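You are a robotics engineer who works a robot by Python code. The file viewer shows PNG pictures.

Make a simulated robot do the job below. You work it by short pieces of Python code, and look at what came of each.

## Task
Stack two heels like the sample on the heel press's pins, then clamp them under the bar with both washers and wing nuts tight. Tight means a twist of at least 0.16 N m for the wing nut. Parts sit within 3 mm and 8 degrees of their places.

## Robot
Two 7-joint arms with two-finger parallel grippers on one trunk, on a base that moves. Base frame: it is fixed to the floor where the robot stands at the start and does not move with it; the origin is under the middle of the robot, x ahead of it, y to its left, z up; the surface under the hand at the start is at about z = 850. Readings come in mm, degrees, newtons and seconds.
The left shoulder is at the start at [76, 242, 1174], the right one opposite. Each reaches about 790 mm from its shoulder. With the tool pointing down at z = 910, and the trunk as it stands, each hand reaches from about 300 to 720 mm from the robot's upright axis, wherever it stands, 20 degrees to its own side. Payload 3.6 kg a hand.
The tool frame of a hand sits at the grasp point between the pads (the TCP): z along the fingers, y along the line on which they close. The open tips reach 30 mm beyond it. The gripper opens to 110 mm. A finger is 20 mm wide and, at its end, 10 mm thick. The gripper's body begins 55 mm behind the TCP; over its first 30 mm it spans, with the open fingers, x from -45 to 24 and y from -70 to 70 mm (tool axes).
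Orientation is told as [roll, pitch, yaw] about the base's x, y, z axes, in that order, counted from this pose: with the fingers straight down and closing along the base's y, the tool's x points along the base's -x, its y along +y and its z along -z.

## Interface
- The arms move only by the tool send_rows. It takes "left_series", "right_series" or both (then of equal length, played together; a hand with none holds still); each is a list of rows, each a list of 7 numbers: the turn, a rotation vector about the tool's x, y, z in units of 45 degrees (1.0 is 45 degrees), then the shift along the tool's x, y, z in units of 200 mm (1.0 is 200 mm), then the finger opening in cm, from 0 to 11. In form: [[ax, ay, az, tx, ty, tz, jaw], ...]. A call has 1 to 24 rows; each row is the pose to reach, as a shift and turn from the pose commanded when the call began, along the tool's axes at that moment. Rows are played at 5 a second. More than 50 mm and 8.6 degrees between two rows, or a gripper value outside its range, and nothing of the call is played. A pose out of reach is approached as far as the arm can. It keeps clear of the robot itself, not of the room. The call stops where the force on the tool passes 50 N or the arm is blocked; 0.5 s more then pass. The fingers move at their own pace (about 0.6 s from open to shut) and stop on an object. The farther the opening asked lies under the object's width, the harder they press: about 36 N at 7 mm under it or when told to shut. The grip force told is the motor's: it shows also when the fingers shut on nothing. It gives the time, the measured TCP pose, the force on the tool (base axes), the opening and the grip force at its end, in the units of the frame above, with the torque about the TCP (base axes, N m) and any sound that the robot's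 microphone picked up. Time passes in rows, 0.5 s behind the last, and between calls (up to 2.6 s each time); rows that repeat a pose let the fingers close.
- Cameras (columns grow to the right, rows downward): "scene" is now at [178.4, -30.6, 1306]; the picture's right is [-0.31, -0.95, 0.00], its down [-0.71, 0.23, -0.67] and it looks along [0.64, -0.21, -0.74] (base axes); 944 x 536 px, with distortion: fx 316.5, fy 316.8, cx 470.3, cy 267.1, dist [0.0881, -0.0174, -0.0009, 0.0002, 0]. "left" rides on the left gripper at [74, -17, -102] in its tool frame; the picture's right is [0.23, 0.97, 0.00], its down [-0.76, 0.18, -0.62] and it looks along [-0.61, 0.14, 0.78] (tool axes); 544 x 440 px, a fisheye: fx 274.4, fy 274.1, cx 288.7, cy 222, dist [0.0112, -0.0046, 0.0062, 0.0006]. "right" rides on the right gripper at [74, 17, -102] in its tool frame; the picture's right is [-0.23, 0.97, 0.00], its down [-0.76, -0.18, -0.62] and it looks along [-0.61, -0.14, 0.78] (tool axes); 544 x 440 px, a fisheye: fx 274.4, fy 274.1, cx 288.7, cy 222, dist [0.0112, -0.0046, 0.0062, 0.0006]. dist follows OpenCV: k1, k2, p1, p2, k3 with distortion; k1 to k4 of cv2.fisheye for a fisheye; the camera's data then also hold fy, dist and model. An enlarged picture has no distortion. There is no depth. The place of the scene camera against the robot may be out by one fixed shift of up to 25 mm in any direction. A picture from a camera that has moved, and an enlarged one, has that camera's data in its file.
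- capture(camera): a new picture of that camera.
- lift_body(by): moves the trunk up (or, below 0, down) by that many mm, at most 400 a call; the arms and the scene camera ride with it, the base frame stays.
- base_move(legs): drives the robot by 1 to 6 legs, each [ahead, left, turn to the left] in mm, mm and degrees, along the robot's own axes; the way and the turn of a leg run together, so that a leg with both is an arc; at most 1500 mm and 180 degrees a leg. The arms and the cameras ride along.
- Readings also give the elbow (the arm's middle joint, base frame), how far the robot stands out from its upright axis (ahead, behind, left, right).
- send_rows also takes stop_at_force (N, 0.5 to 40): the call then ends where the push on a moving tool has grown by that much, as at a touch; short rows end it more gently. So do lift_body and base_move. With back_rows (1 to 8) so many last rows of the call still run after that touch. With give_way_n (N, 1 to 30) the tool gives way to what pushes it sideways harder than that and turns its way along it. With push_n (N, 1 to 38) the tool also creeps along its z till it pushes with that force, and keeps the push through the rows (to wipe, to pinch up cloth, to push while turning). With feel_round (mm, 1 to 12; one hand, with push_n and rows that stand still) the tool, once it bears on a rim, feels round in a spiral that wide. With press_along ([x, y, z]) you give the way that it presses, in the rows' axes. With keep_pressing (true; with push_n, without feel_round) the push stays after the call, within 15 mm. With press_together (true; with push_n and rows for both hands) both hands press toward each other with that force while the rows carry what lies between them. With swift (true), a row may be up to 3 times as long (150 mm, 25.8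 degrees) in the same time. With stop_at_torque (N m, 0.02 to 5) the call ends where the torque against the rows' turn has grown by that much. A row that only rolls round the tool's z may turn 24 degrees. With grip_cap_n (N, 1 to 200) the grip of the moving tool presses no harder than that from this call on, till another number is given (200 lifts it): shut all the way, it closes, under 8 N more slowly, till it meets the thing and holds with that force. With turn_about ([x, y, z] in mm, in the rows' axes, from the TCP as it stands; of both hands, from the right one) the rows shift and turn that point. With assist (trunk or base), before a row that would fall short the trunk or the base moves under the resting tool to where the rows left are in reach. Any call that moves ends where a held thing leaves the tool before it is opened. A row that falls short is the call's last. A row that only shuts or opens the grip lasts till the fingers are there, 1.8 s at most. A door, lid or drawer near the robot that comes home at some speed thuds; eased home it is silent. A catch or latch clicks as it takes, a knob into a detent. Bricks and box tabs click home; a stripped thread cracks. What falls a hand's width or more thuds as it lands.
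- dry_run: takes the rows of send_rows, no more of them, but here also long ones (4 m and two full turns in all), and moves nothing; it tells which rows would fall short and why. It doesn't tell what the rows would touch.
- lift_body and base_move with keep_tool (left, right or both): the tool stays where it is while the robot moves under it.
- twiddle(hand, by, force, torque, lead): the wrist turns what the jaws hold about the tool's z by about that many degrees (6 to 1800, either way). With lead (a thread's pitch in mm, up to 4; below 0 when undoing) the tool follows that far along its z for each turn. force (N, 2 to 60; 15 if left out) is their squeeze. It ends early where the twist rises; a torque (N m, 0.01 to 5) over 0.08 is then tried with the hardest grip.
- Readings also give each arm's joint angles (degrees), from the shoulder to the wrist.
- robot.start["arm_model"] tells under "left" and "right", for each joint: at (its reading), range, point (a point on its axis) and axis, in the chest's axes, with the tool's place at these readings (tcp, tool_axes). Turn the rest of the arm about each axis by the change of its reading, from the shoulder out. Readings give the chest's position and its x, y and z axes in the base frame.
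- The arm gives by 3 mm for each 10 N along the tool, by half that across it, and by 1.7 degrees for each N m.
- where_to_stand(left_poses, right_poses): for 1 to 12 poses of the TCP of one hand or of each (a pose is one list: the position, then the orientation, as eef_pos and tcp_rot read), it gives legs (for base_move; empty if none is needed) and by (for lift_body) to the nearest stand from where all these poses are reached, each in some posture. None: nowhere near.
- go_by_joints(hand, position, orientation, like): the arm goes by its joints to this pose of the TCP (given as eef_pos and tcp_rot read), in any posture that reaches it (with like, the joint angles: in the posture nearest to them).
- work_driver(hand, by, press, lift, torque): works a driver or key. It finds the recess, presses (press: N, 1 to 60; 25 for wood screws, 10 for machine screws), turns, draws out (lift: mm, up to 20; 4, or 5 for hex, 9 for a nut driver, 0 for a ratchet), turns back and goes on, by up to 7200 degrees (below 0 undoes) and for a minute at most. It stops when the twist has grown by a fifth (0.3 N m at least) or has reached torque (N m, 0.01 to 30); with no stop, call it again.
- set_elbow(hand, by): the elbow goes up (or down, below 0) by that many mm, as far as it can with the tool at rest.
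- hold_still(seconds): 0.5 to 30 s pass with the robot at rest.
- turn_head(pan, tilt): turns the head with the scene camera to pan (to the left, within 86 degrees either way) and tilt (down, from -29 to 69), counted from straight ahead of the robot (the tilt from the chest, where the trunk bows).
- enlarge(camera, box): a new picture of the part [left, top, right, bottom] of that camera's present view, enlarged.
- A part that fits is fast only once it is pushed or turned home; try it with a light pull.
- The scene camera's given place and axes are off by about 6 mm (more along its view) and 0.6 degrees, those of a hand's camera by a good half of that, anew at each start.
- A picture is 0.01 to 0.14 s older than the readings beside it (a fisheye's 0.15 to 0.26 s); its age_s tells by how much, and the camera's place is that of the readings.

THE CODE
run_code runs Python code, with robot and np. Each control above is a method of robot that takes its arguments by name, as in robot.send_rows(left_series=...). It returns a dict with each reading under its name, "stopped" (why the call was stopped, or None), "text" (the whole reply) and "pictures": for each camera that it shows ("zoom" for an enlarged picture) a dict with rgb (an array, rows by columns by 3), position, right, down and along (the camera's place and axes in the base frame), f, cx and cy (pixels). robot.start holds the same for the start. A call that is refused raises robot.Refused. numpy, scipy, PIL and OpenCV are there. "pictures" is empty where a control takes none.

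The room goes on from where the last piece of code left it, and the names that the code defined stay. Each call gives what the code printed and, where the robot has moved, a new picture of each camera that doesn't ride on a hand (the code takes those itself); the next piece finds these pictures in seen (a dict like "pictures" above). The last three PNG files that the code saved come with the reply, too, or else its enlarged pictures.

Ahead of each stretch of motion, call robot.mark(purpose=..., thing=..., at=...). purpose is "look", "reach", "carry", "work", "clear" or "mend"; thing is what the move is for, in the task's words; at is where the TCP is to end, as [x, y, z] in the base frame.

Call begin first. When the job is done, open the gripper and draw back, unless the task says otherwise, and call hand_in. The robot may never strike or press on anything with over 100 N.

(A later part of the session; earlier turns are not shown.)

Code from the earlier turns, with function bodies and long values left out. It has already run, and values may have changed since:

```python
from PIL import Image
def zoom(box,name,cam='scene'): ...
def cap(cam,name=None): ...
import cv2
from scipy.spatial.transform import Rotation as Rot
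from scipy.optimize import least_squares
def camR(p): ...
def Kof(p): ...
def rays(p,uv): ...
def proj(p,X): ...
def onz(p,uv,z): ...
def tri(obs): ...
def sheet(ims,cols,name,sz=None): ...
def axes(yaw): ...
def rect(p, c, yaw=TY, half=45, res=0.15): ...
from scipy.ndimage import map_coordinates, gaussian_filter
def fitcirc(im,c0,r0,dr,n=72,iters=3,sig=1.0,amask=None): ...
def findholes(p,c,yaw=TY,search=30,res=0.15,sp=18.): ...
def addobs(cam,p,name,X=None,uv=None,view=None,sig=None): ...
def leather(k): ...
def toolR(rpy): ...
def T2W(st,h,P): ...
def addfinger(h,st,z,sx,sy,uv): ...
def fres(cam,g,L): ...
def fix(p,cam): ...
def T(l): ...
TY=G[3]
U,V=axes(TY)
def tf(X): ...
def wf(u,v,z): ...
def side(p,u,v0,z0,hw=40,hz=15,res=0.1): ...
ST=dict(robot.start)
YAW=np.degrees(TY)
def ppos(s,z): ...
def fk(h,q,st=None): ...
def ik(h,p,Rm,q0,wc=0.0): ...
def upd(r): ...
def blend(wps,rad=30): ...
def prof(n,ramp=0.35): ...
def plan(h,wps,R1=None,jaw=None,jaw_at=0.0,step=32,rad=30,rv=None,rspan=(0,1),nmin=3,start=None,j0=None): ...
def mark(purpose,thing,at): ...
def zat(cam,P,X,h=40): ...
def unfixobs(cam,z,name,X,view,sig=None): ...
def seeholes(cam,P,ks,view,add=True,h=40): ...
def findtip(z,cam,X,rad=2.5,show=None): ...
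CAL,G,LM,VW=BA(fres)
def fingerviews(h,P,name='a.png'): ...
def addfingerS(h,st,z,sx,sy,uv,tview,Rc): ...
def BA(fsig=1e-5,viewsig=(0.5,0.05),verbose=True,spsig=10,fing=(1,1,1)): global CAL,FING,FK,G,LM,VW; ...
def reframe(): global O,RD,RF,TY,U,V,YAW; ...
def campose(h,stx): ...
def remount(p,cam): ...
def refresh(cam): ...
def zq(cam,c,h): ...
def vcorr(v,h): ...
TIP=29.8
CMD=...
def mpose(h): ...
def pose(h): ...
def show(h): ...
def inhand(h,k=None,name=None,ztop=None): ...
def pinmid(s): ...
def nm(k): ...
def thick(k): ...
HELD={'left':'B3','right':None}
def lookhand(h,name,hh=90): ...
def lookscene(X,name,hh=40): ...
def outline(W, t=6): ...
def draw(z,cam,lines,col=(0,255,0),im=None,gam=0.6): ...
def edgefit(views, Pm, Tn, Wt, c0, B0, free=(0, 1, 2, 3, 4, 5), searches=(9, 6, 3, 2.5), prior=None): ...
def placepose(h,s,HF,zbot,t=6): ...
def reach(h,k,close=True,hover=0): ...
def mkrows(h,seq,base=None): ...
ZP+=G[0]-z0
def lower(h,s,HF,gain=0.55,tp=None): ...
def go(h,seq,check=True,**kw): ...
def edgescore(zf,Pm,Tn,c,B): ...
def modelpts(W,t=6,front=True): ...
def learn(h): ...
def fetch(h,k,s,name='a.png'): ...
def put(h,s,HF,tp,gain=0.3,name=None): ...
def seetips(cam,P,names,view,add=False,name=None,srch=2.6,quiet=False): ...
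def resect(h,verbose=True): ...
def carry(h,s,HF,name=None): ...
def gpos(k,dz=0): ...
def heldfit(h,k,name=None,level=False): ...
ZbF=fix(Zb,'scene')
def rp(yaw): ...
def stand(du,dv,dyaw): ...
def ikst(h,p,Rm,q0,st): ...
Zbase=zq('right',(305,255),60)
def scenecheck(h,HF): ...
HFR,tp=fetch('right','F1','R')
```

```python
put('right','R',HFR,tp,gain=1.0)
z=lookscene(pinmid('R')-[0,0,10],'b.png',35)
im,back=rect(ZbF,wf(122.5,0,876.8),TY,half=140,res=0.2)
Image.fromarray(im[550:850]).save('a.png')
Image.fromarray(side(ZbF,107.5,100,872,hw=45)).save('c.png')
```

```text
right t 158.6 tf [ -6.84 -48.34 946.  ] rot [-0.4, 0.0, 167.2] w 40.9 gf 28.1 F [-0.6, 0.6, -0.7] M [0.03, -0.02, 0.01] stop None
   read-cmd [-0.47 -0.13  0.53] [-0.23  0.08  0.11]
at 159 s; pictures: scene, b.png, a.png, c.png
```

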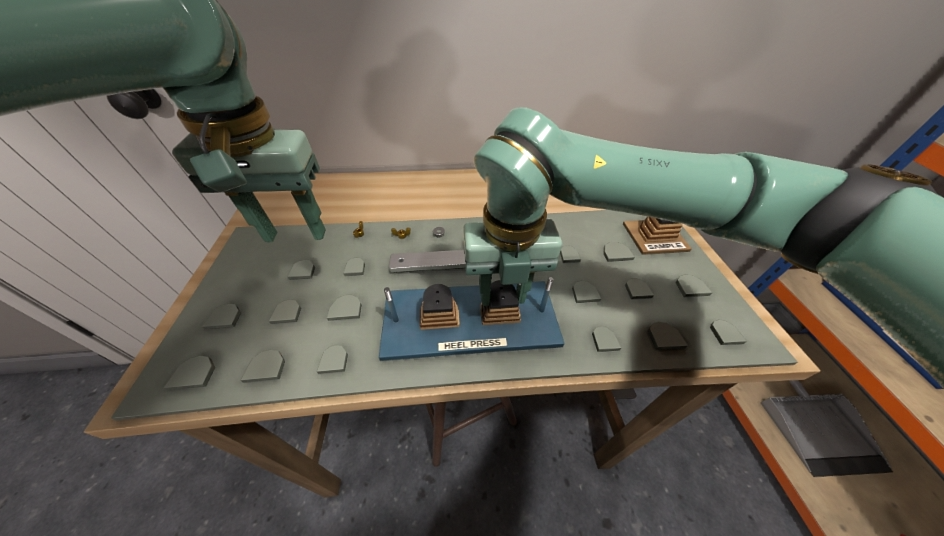

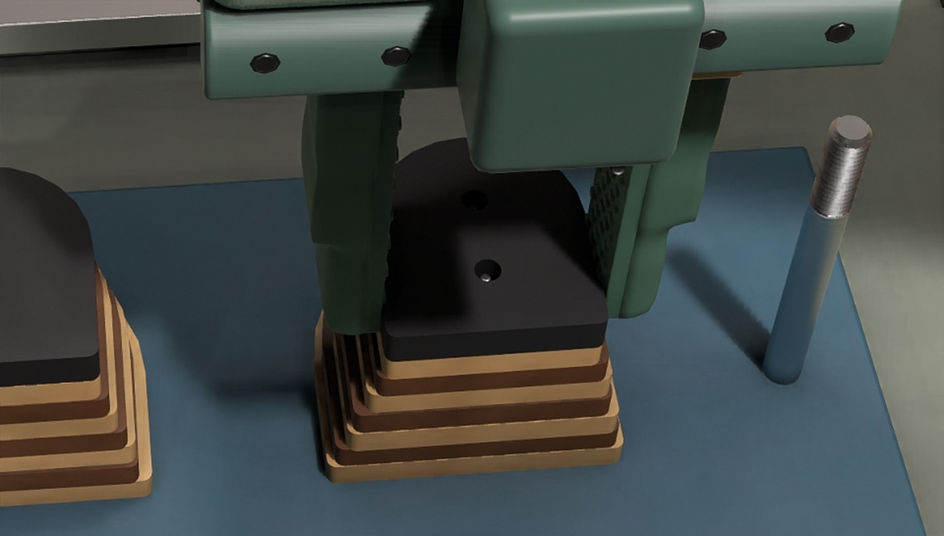

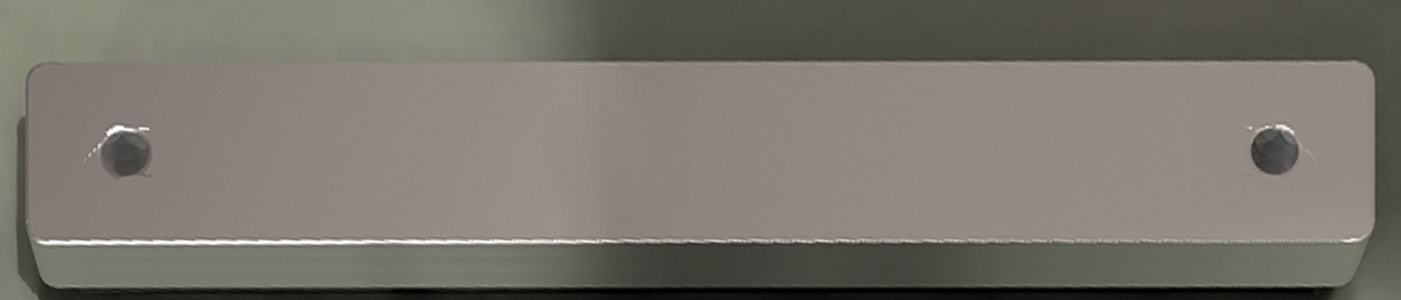

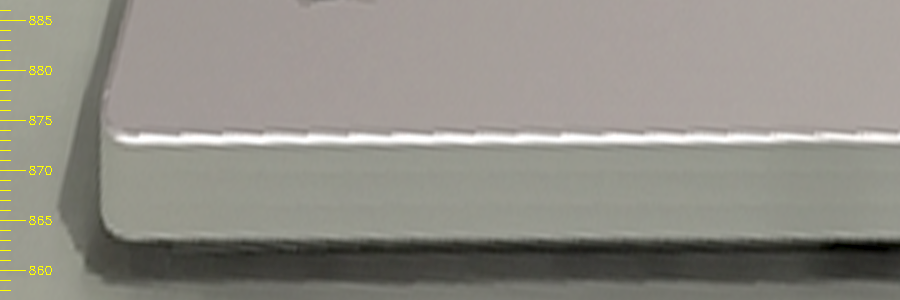

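```python
h='right'; RB=toolR([0,0,YAW+270]); p0,Ra=pose(h); gb=wf(122.4,0.1,894.8)
mark('reach','the bar',gb)
seq=[(p0,Ra,50)]+plan(h,[[*p0[:2],992],[*gb[:2],985],gb],RB,step=30,rad=[30,50],j0=50,rspan=(0.12,0.85))
seq+=[(gb,RB,50),(gb,RB,24)]
print(len(seq)); r=go(h,seq,gain=0.0); HELD[h]='bar'
P=refresh('right'); Image.fromarray(P['rgb']).save('a.png')
z=lookscene(wf(122,0,877),'b.png',85)
Image.fromarray(refresh('left')['rgb']).save('c.png')
```

```text
24
right t 164.1 tf [123.03   0.69 894.2 ] rot [-0.1, 0.2, -102.9] w 35.5 gf 35.8 F [0.3, -0.6, -0.6] M [0.02, -0.03, -0.03] stop None
   read-cmd [ 0.63  0.59 -0.6 ] [ 0.2   0.1  -0.13]
at 164 s; pictures: scene, a.png, b.png, c.png
```

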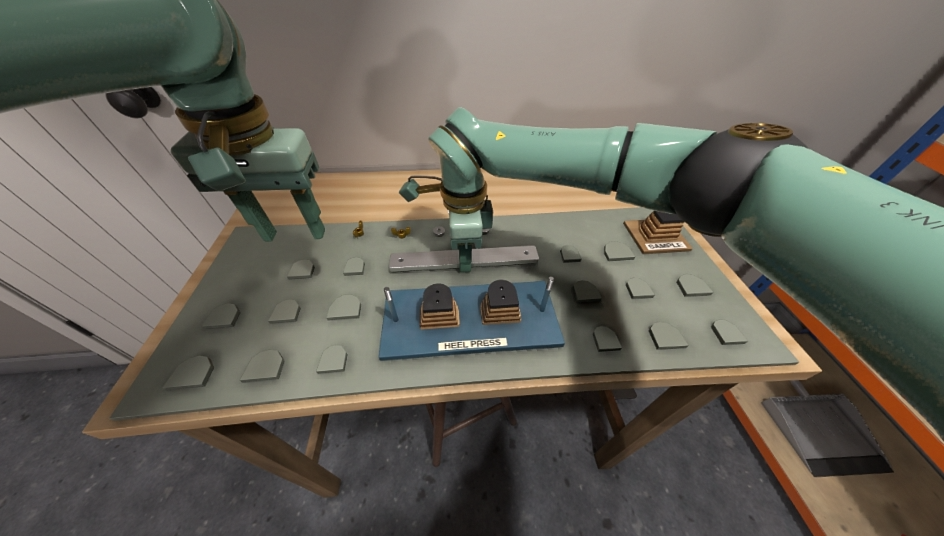

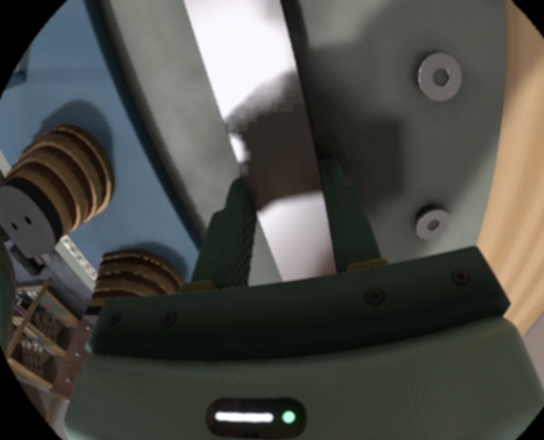

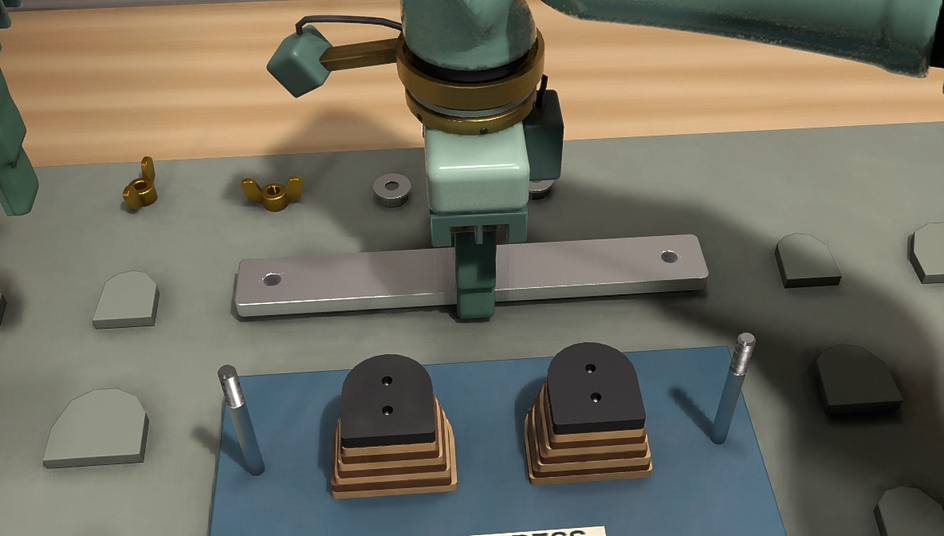

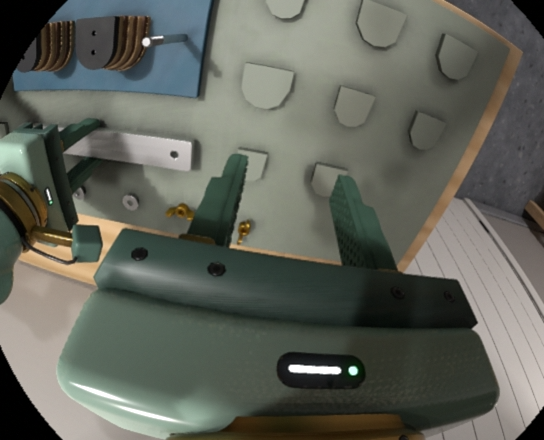

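```python
PR=refresh('right'); PL=refresh('left'); PS=refresh('scene')
HWp={'w1':wf(208,46,868),'w2':wf(208,-46,868),'n1':wf(217,205,871),'n2':wf(207,120,871)}
HZ={}
ims=[]
for n in('w1','w2'):
    for cam,P in (('scene',PS),('right',PR),('left',PL)):
        z=zat(cam,P,HWp[n],30); HZ[n,cam]=z
        im,back=rect(fix(z,cam),HWp[n],TY,half=18,res=0.1); ims.append((255*(im/255.)**0.7).astype(np.uint8))
sheet(ims,3,'a.png')
ims=[]
for n in('n1','n2'):
    for cam,P in (('scene',PS),('left',PL)):
        z=zat(cam,P,HWp[n]+[0,0,3],22); HZ[n,cam]=z
        c=proj(fix(z,cam),HWp[n])[0].round().astype(int); print(n,cam,c)
        im=z['rgb'][c[1]-135:c[1]+135,c[0]-135:c[0]+135]; ims.append(cv2.resize((255*(im/255.)**0.7).astype(np.uint8),None,fx=2,fy=2,interpolation=cv2.INTER_CUBIC))
sheet(ims,2,'b.png')
o=seetips('left',PL,['sL_'],'x'); o=seetips('scene',PS,['sL_','sR_'],'x')
```

```text
n1 scene [484 290]
n1 left [281 259]
n2 scene [476 282]
n2 left [289 266]
sL_ [1.18 0.51] 2.97 0.016 True
sL_ [-0.08  0.14] 2.96 0.019 True
sR_ [-0.2  -0.05] 2.98 0.019 True
at 164 s; pictures: a.png, b.png
```

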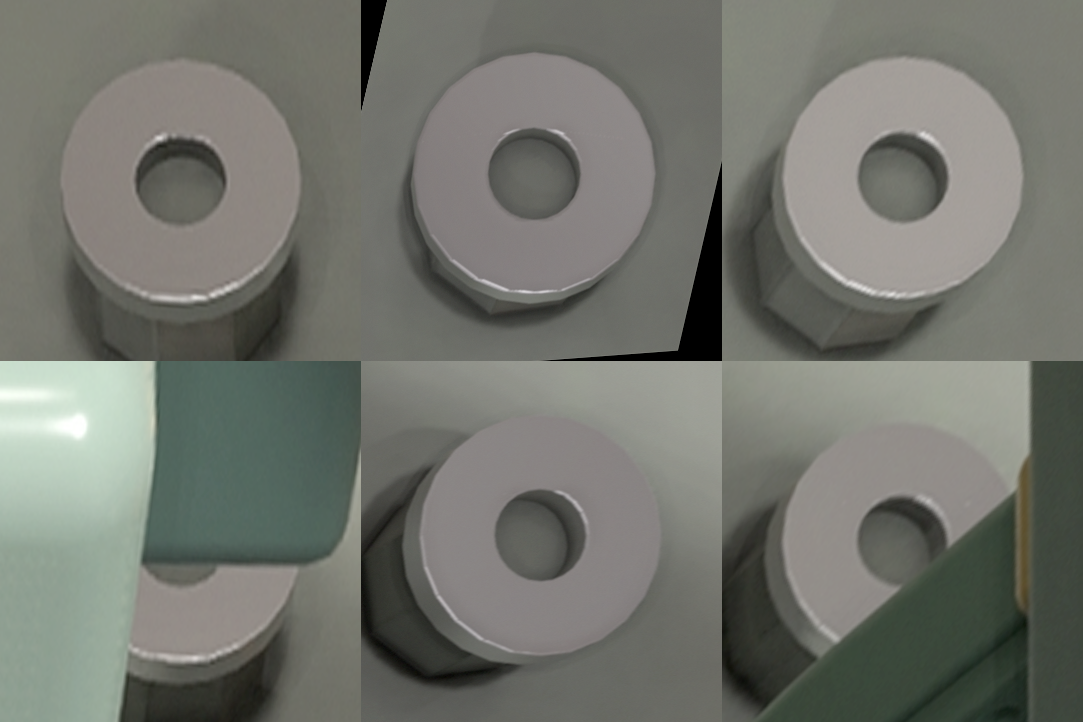

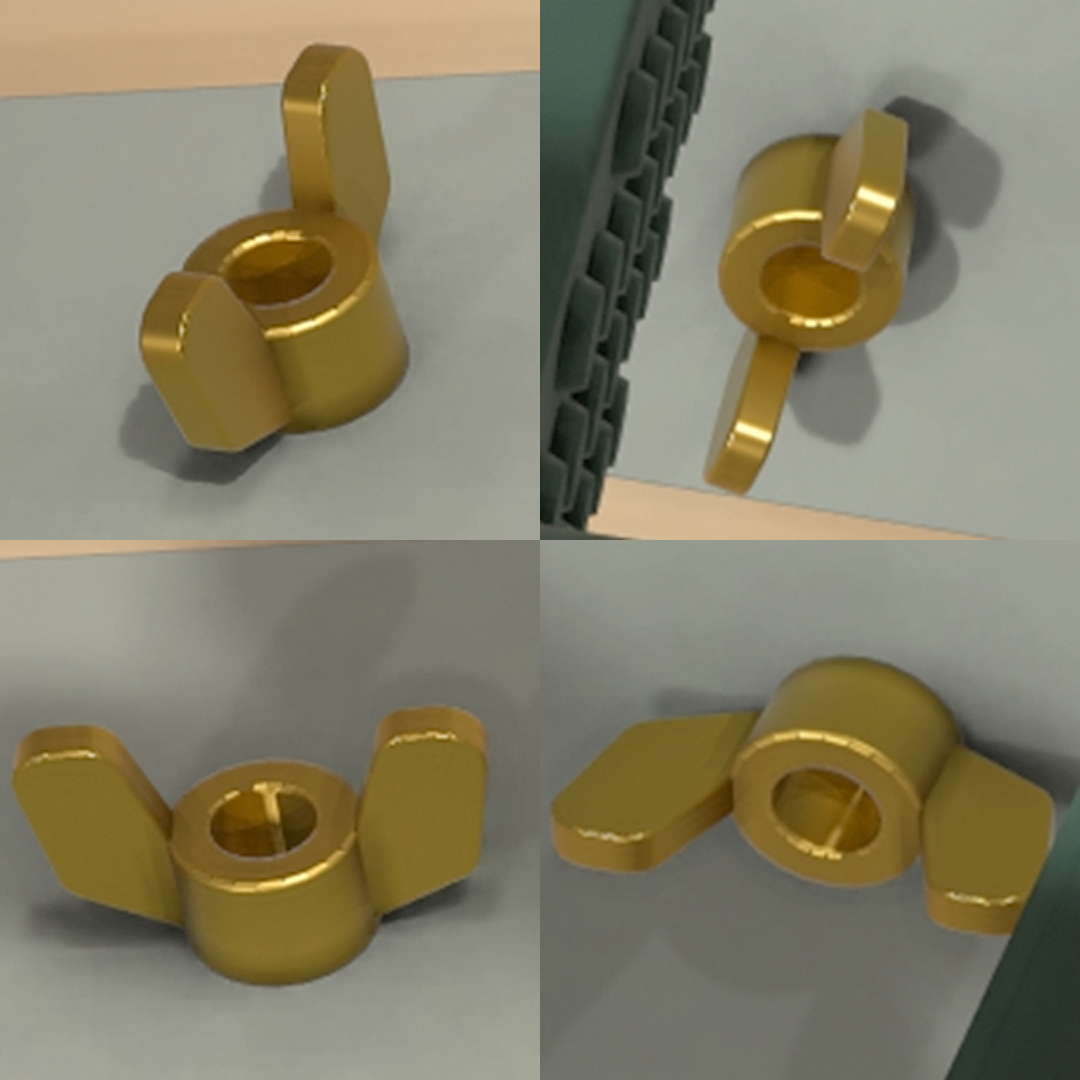

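```python
def zp(c,x,y): return (c[0]-135+x/2,c[1]-135+y/2)
cs={('n1','scene'):(484,290),('n1','left'):(281,259),('n2','scene'):(476,282),('n2','left'):(289,266)}
NP={}
for n,l in (('n2',{'hub':((263,280),(286,268)),'wA':((65,200),(435,375)),'wB':((432,180),(65,312))}),('n1',{'hub':((279,272),(270,283)),'wA':((322,62),(195,468)),'wB':((185,287),(315,243))})):
    for k,(a,b) in l.items():
        X,e=tri([(fix(HZ[n,'scene'],'scene'),zp(cs[n,'scene'],*a)),(fix(HZ[n,'left'],'left'),zp(cs[n,'left'],*b))]); NP[n,k]=X; print(n,k,tf(X),e)
    d=tf(NP[n,'wA'])-tf(NP[n,'wB']); print(' wing angle from u',np.degrees(np.arctan2(d[1],d[0])),np.linalg.norm(d))
t2=tf(NP['n2','hub'])
Image.fromarray(side(fix(HZ['n2','scene'],'scene'),t2[0]-2,t2[1],872,hw=25,hz=16,res=0.06)).save('c.png')
h='right'; p0,Ra=pose(h); smid=(LM['sL_']+LM['sR_'])/2; print(tf(smid),tf(LM['sL_']),tf(LM['sR_']))
p1=np.array([*smid[:2],smid[2]+14+28])
mark('carry','the bar onto the studs',[*smid[:2],ZP+50+28])
seq=plan(h,[[*p0[:2],1000],[*p1[:2],1003],p1+[0,0,1.5]],RB,step=24,rad=[45,25])+[(p1+[0,0,.3],RB,24),(p1,RB,24)]
r=go(h,seq,gain=0)
z=lookscene(smid,'b.png',88)
Image.fromarray(refresh('left')['rgb']).save('a.png')
```

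```text
n2 hub [207.87 120.8  869.24] [0.08 0.08]
n2 wA [208.62 135.33 878.3 ] [0.18 0.18]
n2 wB [209.72 106.03 877.28] [0.01 0.01]
 wing angle from u 92.14731879504964 29.346977042568504
n1 hub [220.25 205.25 868.43] [0.4 0.4]
n1 wA [234.45 201.53 878.33] [0.09 0.09]
n1 wB [206.95 208.39 878.16] [0.01 0.01]
 wing angle from u -14.004618048704328 28.346363597449887
[ -2.54  -0.   950.72] [ -2.77 114.85 950.85] [  -2.32 -114.85  950.59]
right t 167.2 tf [ -1.76  -0.22 993.3 ] rot [-0.1, 0.2, -102.9] w 35.5 gf 35.7 F [-0.4, 0.0, -2.3] M [-0.02, 0.01, 0.01] stop None
   read-cmd [ 0.79 -0.22  0.58] [ 0.2   0.1  -0.13]
at 167 s; pictures: scene, c.png, b.png, a.png
```

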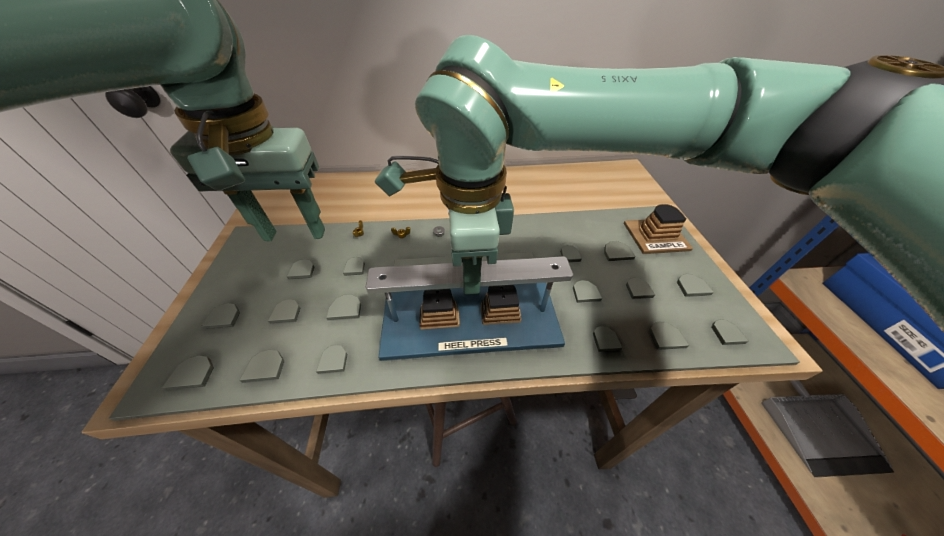

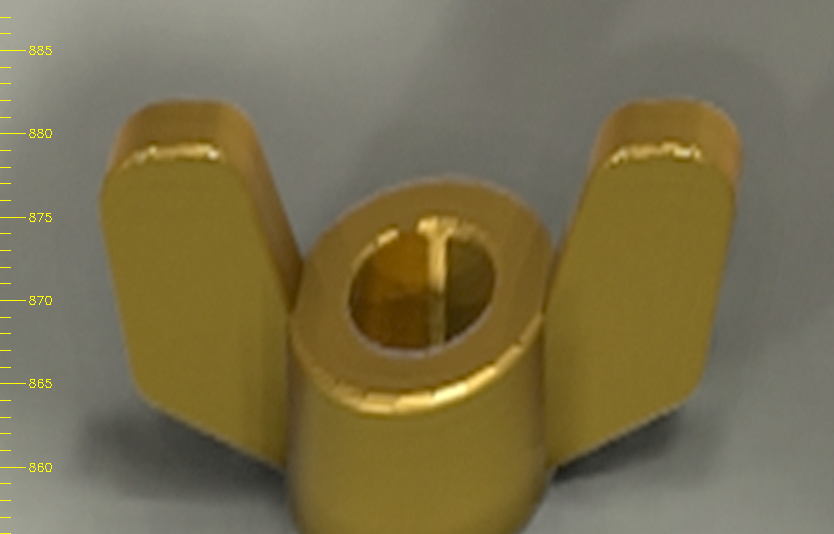

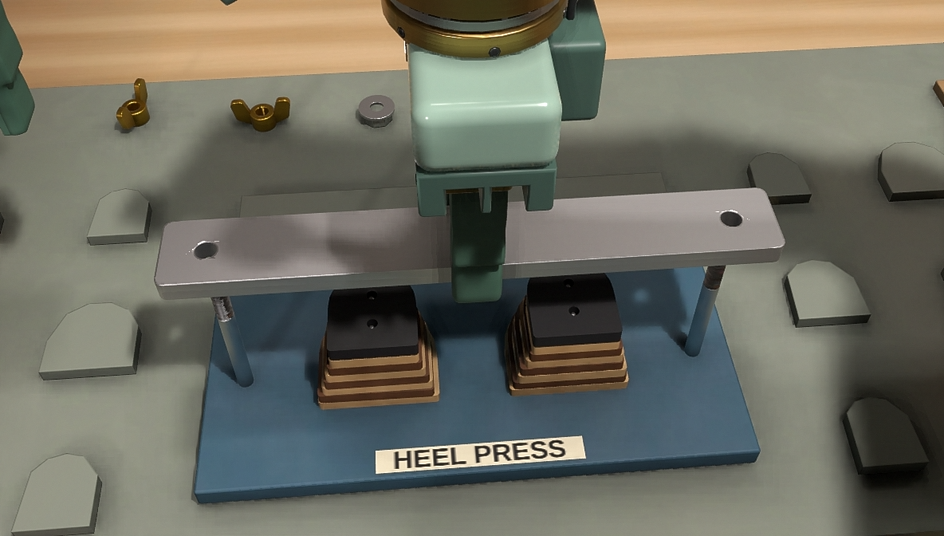

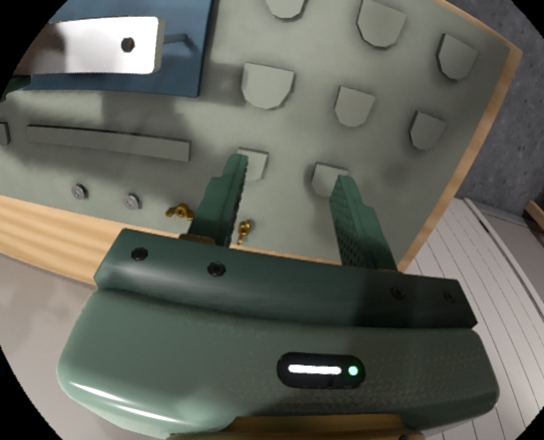

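```python
def findcircle(zf,X,R,srch=3,res=0.08,ims=None):
    im,back=rect(zf,X,TY,half=R+srch+2,res=res); N=im.shape[0]
    g=gaussian_filter(np.log(im.astype(float).mean(2)+15),1.6); gy,gx=np.gradient(g); a=np.linspace(0,2*np.pi,48,endpoint=False)
    off=np.arange(-int(srch/res),int(srch/res)+1); ox,oy=np.meshgrid(off,off); cx=(N-1)/2+ox.ravel(); cy=(N-1)/2+oy.ravel()
    xs=cx[:,None]+R/res*np.cos(a); ys=cy[:,None]+R/res*np.sin(a)
    rg=map_coordinates(gx,[ys,xs],order=1)*np.cos(a)+map_coordinates(gy,[ys,xs],order=1)*np.sin(a)
    i=np.sqrt(np.abs(rg)).mean(1).argmax(); c,r_,e=fitcirc(im,(cx[i],cy[i]),R/res,4,sig=1.6,iters=2)
    if ims is not None:
        im=(255*(im/255.)**0.7).astype(np.uint8); cv2.circle(im,(int(round(c[0])),int(round(c[1]))),int(round(r_)),(255,0,0),1); ims.append(cv2.resize(im,(300,300)))
    return back(*c),r_*res,e*res
def barmeas(name='a.png'):
    S=refresh('scene'); L=refresh('left'); zt=CMD['right'][0][2]-18; ims=[]; out={}
    for n,cam,P in (('sL_','scene',S),('sR_','scene',S),('sL_','left',L)):
        X=np.array([*LM[n][:2],zt]); z=zat(cam,P,X,30); zf=fix(z,cam)
        if cam=='left':
            ref=fix(PL,'left'); zf=dict(zf); zf['position']=ref['position']-(1.18*U+0.51*V)
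            for kk in('right','down','along'): zf[kk]=ref[kk]
        Y,r_,e=findcircle(zf,X,4.8,ims=ims); out[n,cam]=(Y,zf['position']); print(n,cam,tf(Y)-tf(X),round(r_,2),round(e,3))
    sheet(ims,3,name)
    def res(x):
        r=[]
        for (n,cam),(Y,C) in out.items():
            Pw=x[:3] if n=='sL_' else x[3:]; d=(Y-C)/np.linalg.norm(Y-C); w=Pw-C; r+=list(w-d*(w@d))
        r.append((np.linalg.norm(x[:3]-x[3:])-np.linalg.norm(LM['sL_']-LM['sR_']))*1.0); r.append(((x[2]+x[5])/2-zt)*0.3)
        return r
    s=least_squares(res,np.r_[LM['sL_'][:2],zt,LM['sR_'][:2],zt]); print('holes',tf(s.x[:3]),tf(s.x[3:]),'res',np.round(s.fun,2))
    return s.x[:3],s.x[3:]
hL,hR=barmeas()
L=refresh('left'); z=zat('left',L,wf(208.2,46.3,868.3),30); zf=dict(fix(z,'left')); ref=fix(PL,'left')
for kk in('position','right','down','along'): zf[kk]=ref[kk]
print(tf(findcircle(zf,wf(208.2,46.3,868.3),4.5)[0]),tf(findcircle(fix(HZ['w1','left'],'left'),wf(208.2,46.3,868.3),4.5)[0]))
```

```text
sL_ scene [-0.53  0.44  0.  ] 4.92 0.088
sR_ scene [-0.37 -0.13  0.  ] 4.76 0.02
sL_ left [ 0.33 -1.08  0.  ] 5.0 0.046
holes [ -3.01 114.74 975.28] [  -2.64 -114.99  974.65] res [ 0.38 -0.58  0.3   0.01  0.02 -0.01 -0.39  0.55 -0.31  0.02  0.07]
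[207.88  46.   868.3 ] [208.02  46.14 868.3 ]
at 167 s; pictures: a.png
```

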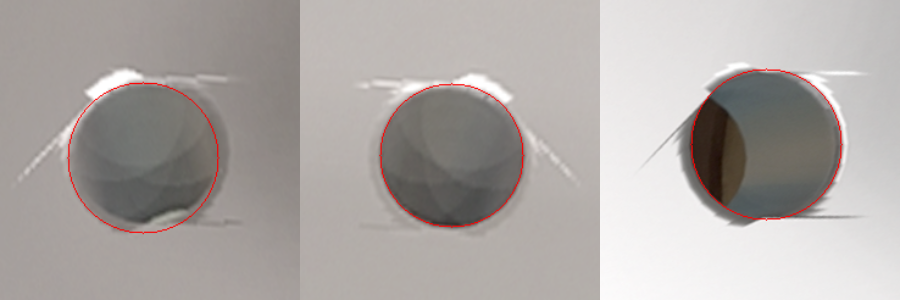

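```python
h='right'; p0,Ra=pose(h); pb=p0+0.15*U+0.1*V; pb[2]=ZP+50+28-0.5
seq=[(p0+(pb-p0)*f,Ra,24) for f in np.linspace(0,1,10)[1:]]
r=go(h,seq,stop_at_force=10,gain=0)
z=lookscene(smid-[0,0,30],'b.png',88)
L=refresh('left'); z=zat('left',L,LM['sL_']-[0,20,25],50); Image.fromarray(z['rgb']).save('a.png')
```

```text
right t 169.5 tf [ -2.58  -0.21 950.4 ] rot [-0.1, 0.2, -102.9] w 35.5 gf 36.2 F [0.2, -0.4, -3.0] M [0.03, -0.01, 0.0] stop None
   read-cmd [-0.19 -0.3  -0.03] [ 0.2   0.1  -0.13]
at 169 s; pictures: scene, b.png, a.png
```

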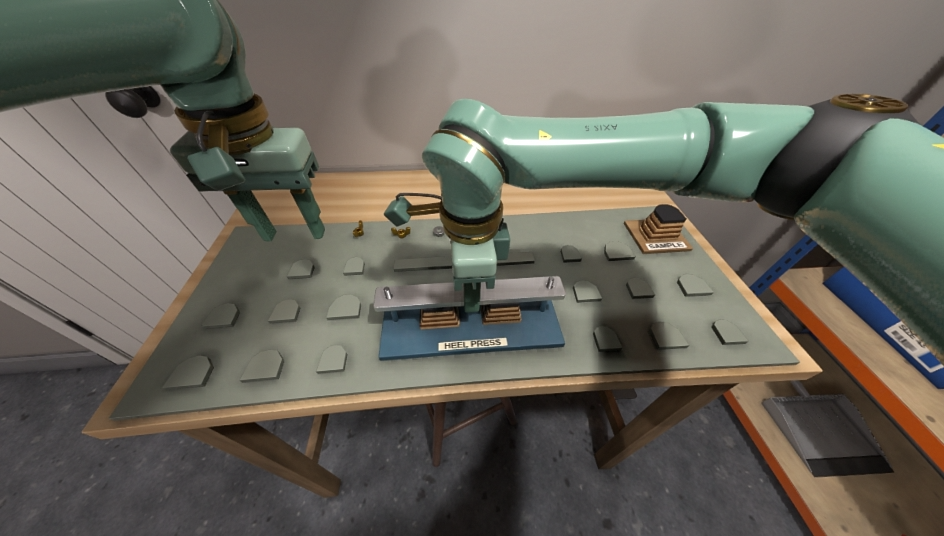

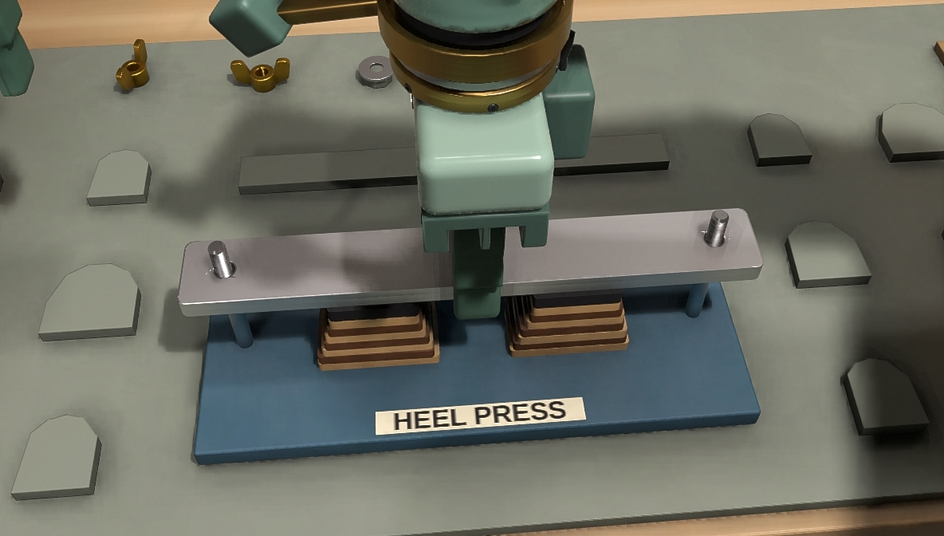

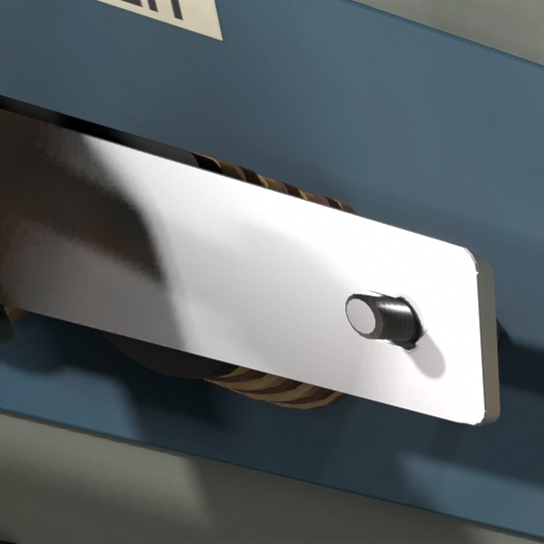

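```python
h='right'; p0,Ra=pose(h); pb=p0-[0,0,1.2]
r=go(h,[(pb,Ra,24)],stop_at_force=8,gain=0)
zw=[]
for n,cams in (('w1',('scene','right','left')),('w2',('right',))):
    obs=[]
    for cam in cams:
        zf=fix(HZ[n,cam],cam); Y,r_,e=findcircle(zf,HWp[n]+[0,0,0.5],12); print(n,cam,tf(Y),round(r_,2)); 
W2=wf(208.3,-46.1,868.6); W1=wf(208.2,46.1,868.6)
g=W2.copy(); g[2]=868.6-2-1.5+TIP
p0,Ra=pose(h); mark('reach','right washer',g)
seq=[(p0,Ra,46)]+plan(h,[[*p0[:2],990],[*g[:2],975],g],RB,step=34,rad=[28,50],j0=46,jaw=34,jaw_at=0.4)+[(g,RB,34),(g,RB,19)]
r=go(h,seq,gain=0); HELD[h]='w2'
def washerpts(sg):
    Pm=[];Tn=[]
    for R,n in((11.95,40),(4.5,24)):
        for b in np.linspace(0,2*np.pi,n,endpoint=False):
            if R>5 and abs(np.sin(b))>0.93: continue
            Pm.append([R*np.cos(b),R*np.sin(b),0]); Tn.append([-np.sin(b),np.cos(b),0])
    return np.array(Pm),np.array(Tn),np.ones(len(Pm))
def circ(R,z=0): b=np.linspace(0,2*np.pi,40); return np.c_[R*np.cos(b),R*np.sin(b),0*b+z]
def washerfit(h,name=None):
    P=refresh(h); p,Rm=mpose(h); c=p+Rm@[0,0,TIP-3.5]; z=zat(h,P,c,45); zf=fix(z,h)
    B0=np.array([Rm@[-1,0,0],Rm@[0,1,0],Rm@[0,0,-1]]); M=washerpts(1); best=None
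    for dx in(-2,-1,0,1,2):
        for pit in (0,):
            o=edgefit([zf],*M,c+dx*B0[0],B0,free=(0,1,2,3,4),prior=[30,1,3,1,10,1],searches=(8,4,2.5)); s=edgescore(zf,M[0],M[1],o[0],o[1])
            if best is None or s>best[0]: best=(s,o)
    c,B,x,e=best[1]; ct=Rm.T@(c-p); print('washer in tool',ct,'tilt',Rot.from_matrix(B0@B.T).as_rotvec(degrees=True),'res',e,'score %.2f'%best[0])
    if name: Image.fromarray(draw(z,h,[c+circ(R)@B for R in(12,4.5)])).save(name)
    return ct,B@Rm
WF=washerfit('right','a.png')
z=lookscene(smid-[0,0,30],'b.png',88)
```

```text
right t 169.9 tf [ -2.7   -0.13 950.3 ] rot [0.0, 0.2, -102.9] w 35.5 gf 35.8 F [0.5, -0.4, 0.6] M [-0.04, 0.01, -0.01] stop None
   read-cmd [-0.31 -0.23  1.07] [ 0.2  -0.   -0.13]
w1 scene [207.38  45.95 868.5 ] 12.0
w1 right [208.4   46.82 868.5 ] 11.98
w1 left [207.86  46.26 868.5 ] 11.96
w2 right [208.32 -45.4  868.5 ] 11.96
right t 174.1 tf [209.5  -46.05 894.7 ] rot [0.1, 0.1, -102.9] w 22.6 gf 13.7 F [0.1, -0.6, 0.0] M [0.01, -0.02, -0.02] stop None
   read-cmd [ 1.2   0.05 -0.2 ] [ 0.1  -0.1  -0.13]
washer in tool [ 0.81  0.08 24.8 ] tilt [-0.02 -0.2   0.  ] res [0.22 0.51] score 0.48
at 174 s; pictures: scene, a.png, b.png
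```

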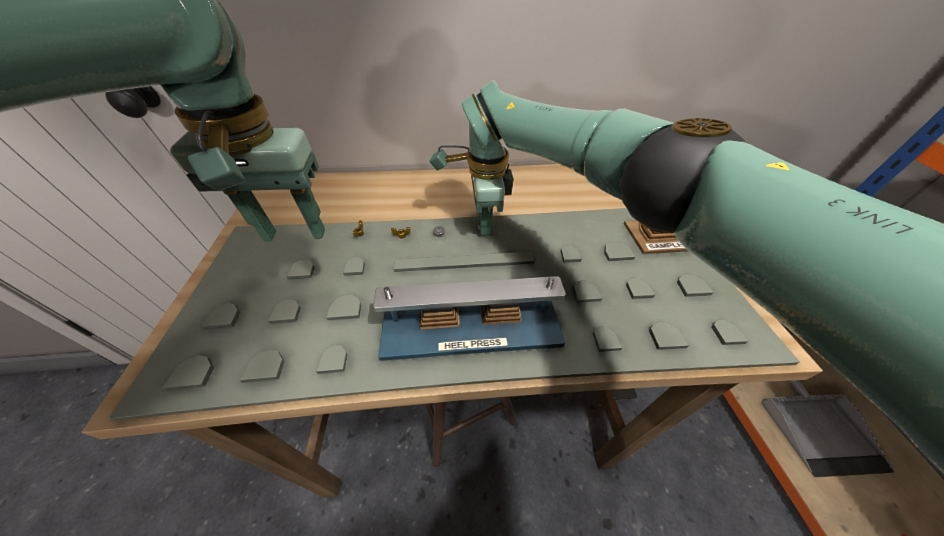

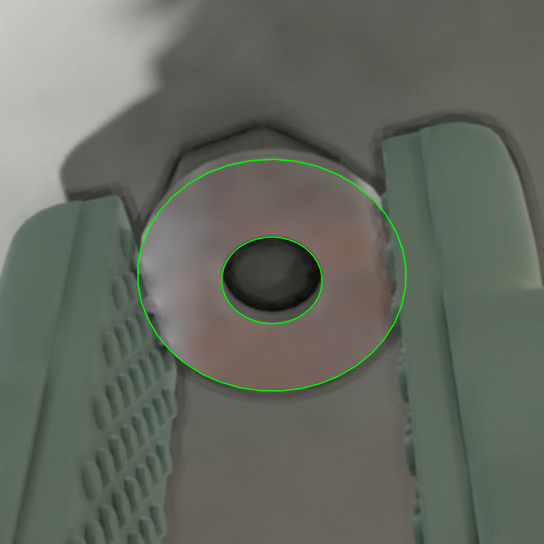

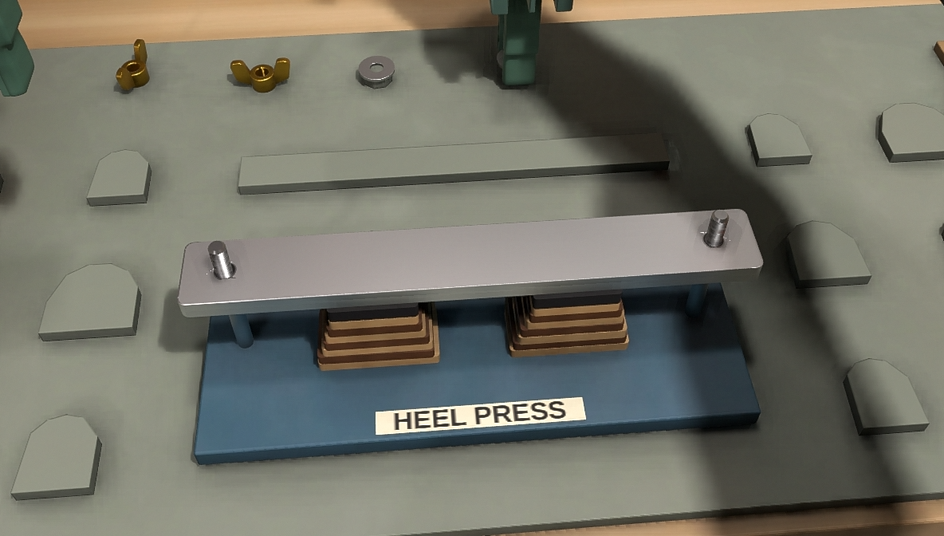

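```python
h='right'; p0,Ra=pose(h); ct=WF[0]
def over(n,zbot,ct,Rm,t=2): return np.array([*LM[n][:2],zbot+t])-Rm@ct
p1=over('sR_',LM['sR_'][2]+3,ct,RB)
mark('carry','right washer onto the right stud',over('sR_',ZP+60+3,ct,RB))
seq=plan(h,[[*p0[:2],985],[*p1[:2],1003],p1+[0,0,2]],RB,step=34,rad=[50,20])+[(p1+[0,0,.4],RB,19),(p1,RB,19)]
r=go(h,seq,gain=0)
WF=washerfit('right')
P=refresh(h); ST[h+'_eef_pos']=list(CMD[h][0]); P=remount(P,h)
z=zat(h,P,LM['sR_'],30); S_=LM['sR_']
Image.fromarray(draw(z,h,[S_+circ(3.0),S_+circ(4,-1)],gam=0.8)).save('a.png'); Image.fromarray(z['rgb']).save('c.png')
z=lookscene(LM['sR_'],'b.png',30)
```

```text
right t 177.4 tf [  -2.09 -116.78  980.7 ] rot [0.2, 0.2, -102.8] w 22.9 gf 17.9 F [-0.5, -0.1, -0.3] M [0.0, 0.0, 0.0] stop None
   read-cmd [ 0.31 -1.12  0.3 ] [ 0.2  -0.2  -0.03]
washer in tool [ 2.22  0.46 22.25] tilt [-0.43  4.62 -0.  ] res [0.45 1.44] score 0.48
at 177 s; pictures: scene, a.png, c.png, b.png
```

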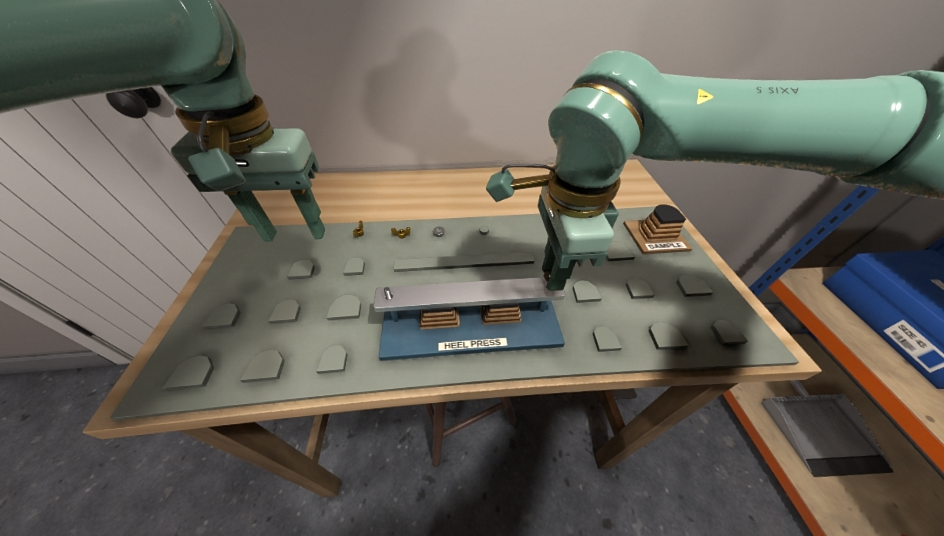

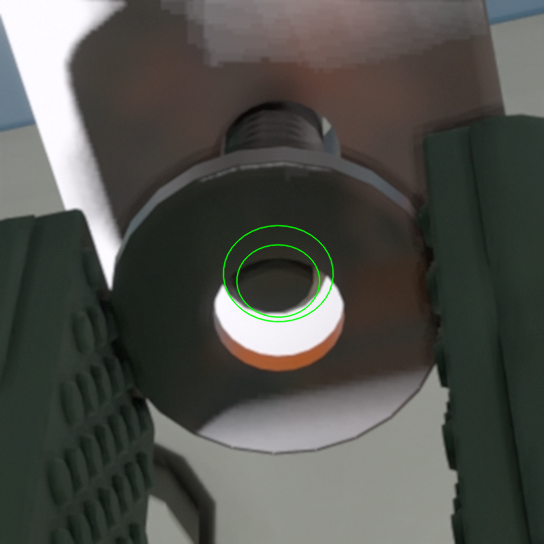

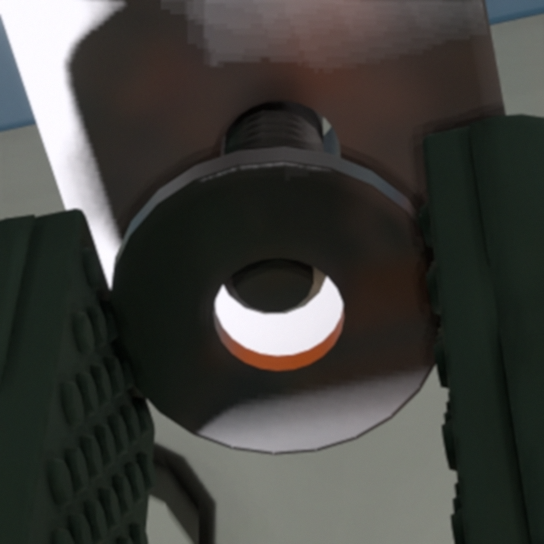

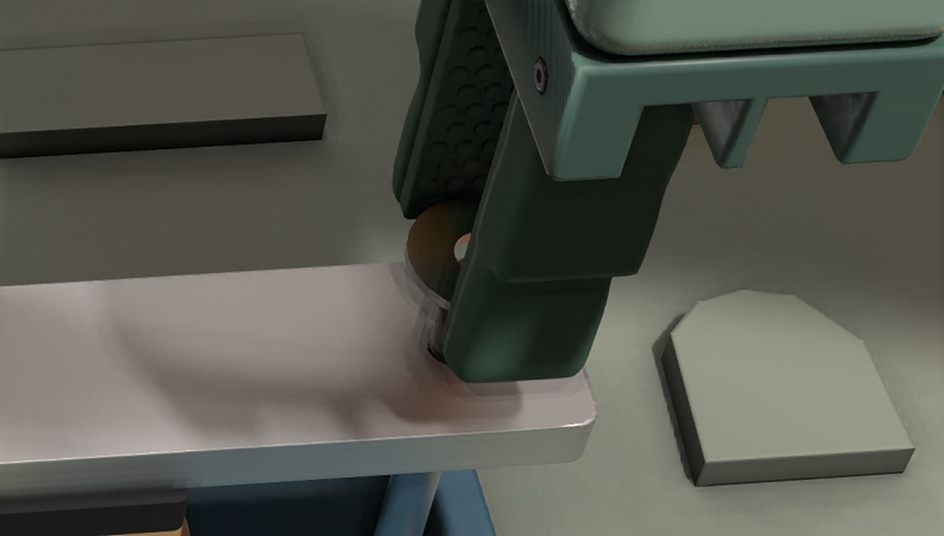

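```python
p,Rm=mpose(h); z=zat(h,P,LM['sR_'],30); c=p+Rm@[0.81,0.08,24.8]; B0=np.array([Rm@[-1,0,0],Rm@[0,1,0],Rm@[0,0,-1]])
im=draw(z,h,[c+circ(R,dz)@B0 for R in(12,4.5) for dz in(0,-2)],gam=0.5)
Image.fromarray(cv2.resize(im,None,fx=1.6,fy=1.6)).save('a.png')
```

```text
at 177 s; pictures: a.png
```

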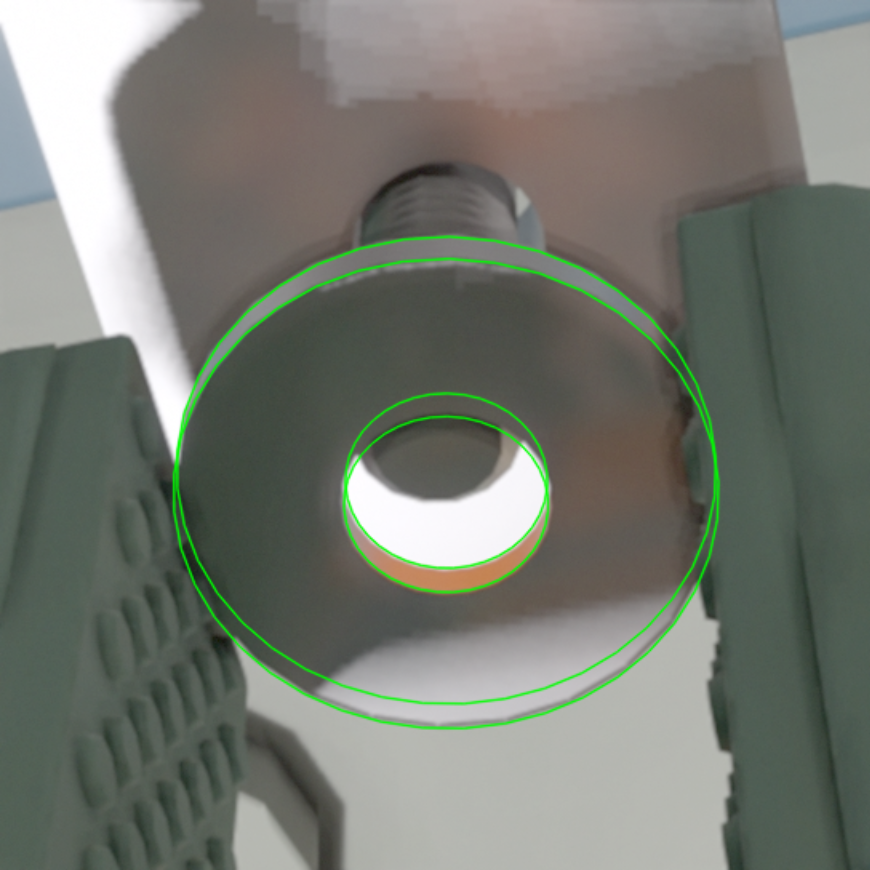

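```python
h='right'; p0,Ra=pose(h); pb=p0.copy(); pb[2]=ZP+60+TIP+0.2
seq=[(p0+(pb-p0)*f,Ra,19) for f in np.linspace(0,1,6)[1:]]
r=go(h,seq,stop_at_force=6,gain=0)
lookhand('right','a.png',40)
assert not r['stopped'] and np.linalg.norm(ST['right_wrist_force'])<6
p0,Ra=pose(h); w=wf(0,-280,1050); mark('clear','right washer',w)
seq=[(p0,Ra,32)]+plan(h,[[*p0[:2],1035],w],RB,step=36,rad=40,j0=32)
r=go(h,seq,gain=0); HELD[h]=None
z=lookscene(LM['sR_']-[0,0,15],'b.png',30)
```

```text
right t 178.7 tf [  -2.54 -115.25  960.9 ] rot [0.2, 0.2, -102.8] w 22.9 gf 18.5 F [0.7, -0.4, 1.0] M [0.0, -0.01, 0.01] stop None
   read-cmd [-0.14  0.42 -2.03] [ 0.2  -0.2  -0.03]
right t 181.4 tf [  -1.15 -279.71 1049.8 ] rot [0.1, 0.0, -102.7] w 31.8 gf 0.1 F [-0.5, -0.1, -0.3] M [0.0, 0.0, -0.01] stop None
   read-cmd [-1.15  0.29 -0.2 ] [ 0.   -0.1   0.07]
at 181 s; pictures: scene, a.png, b.png
```

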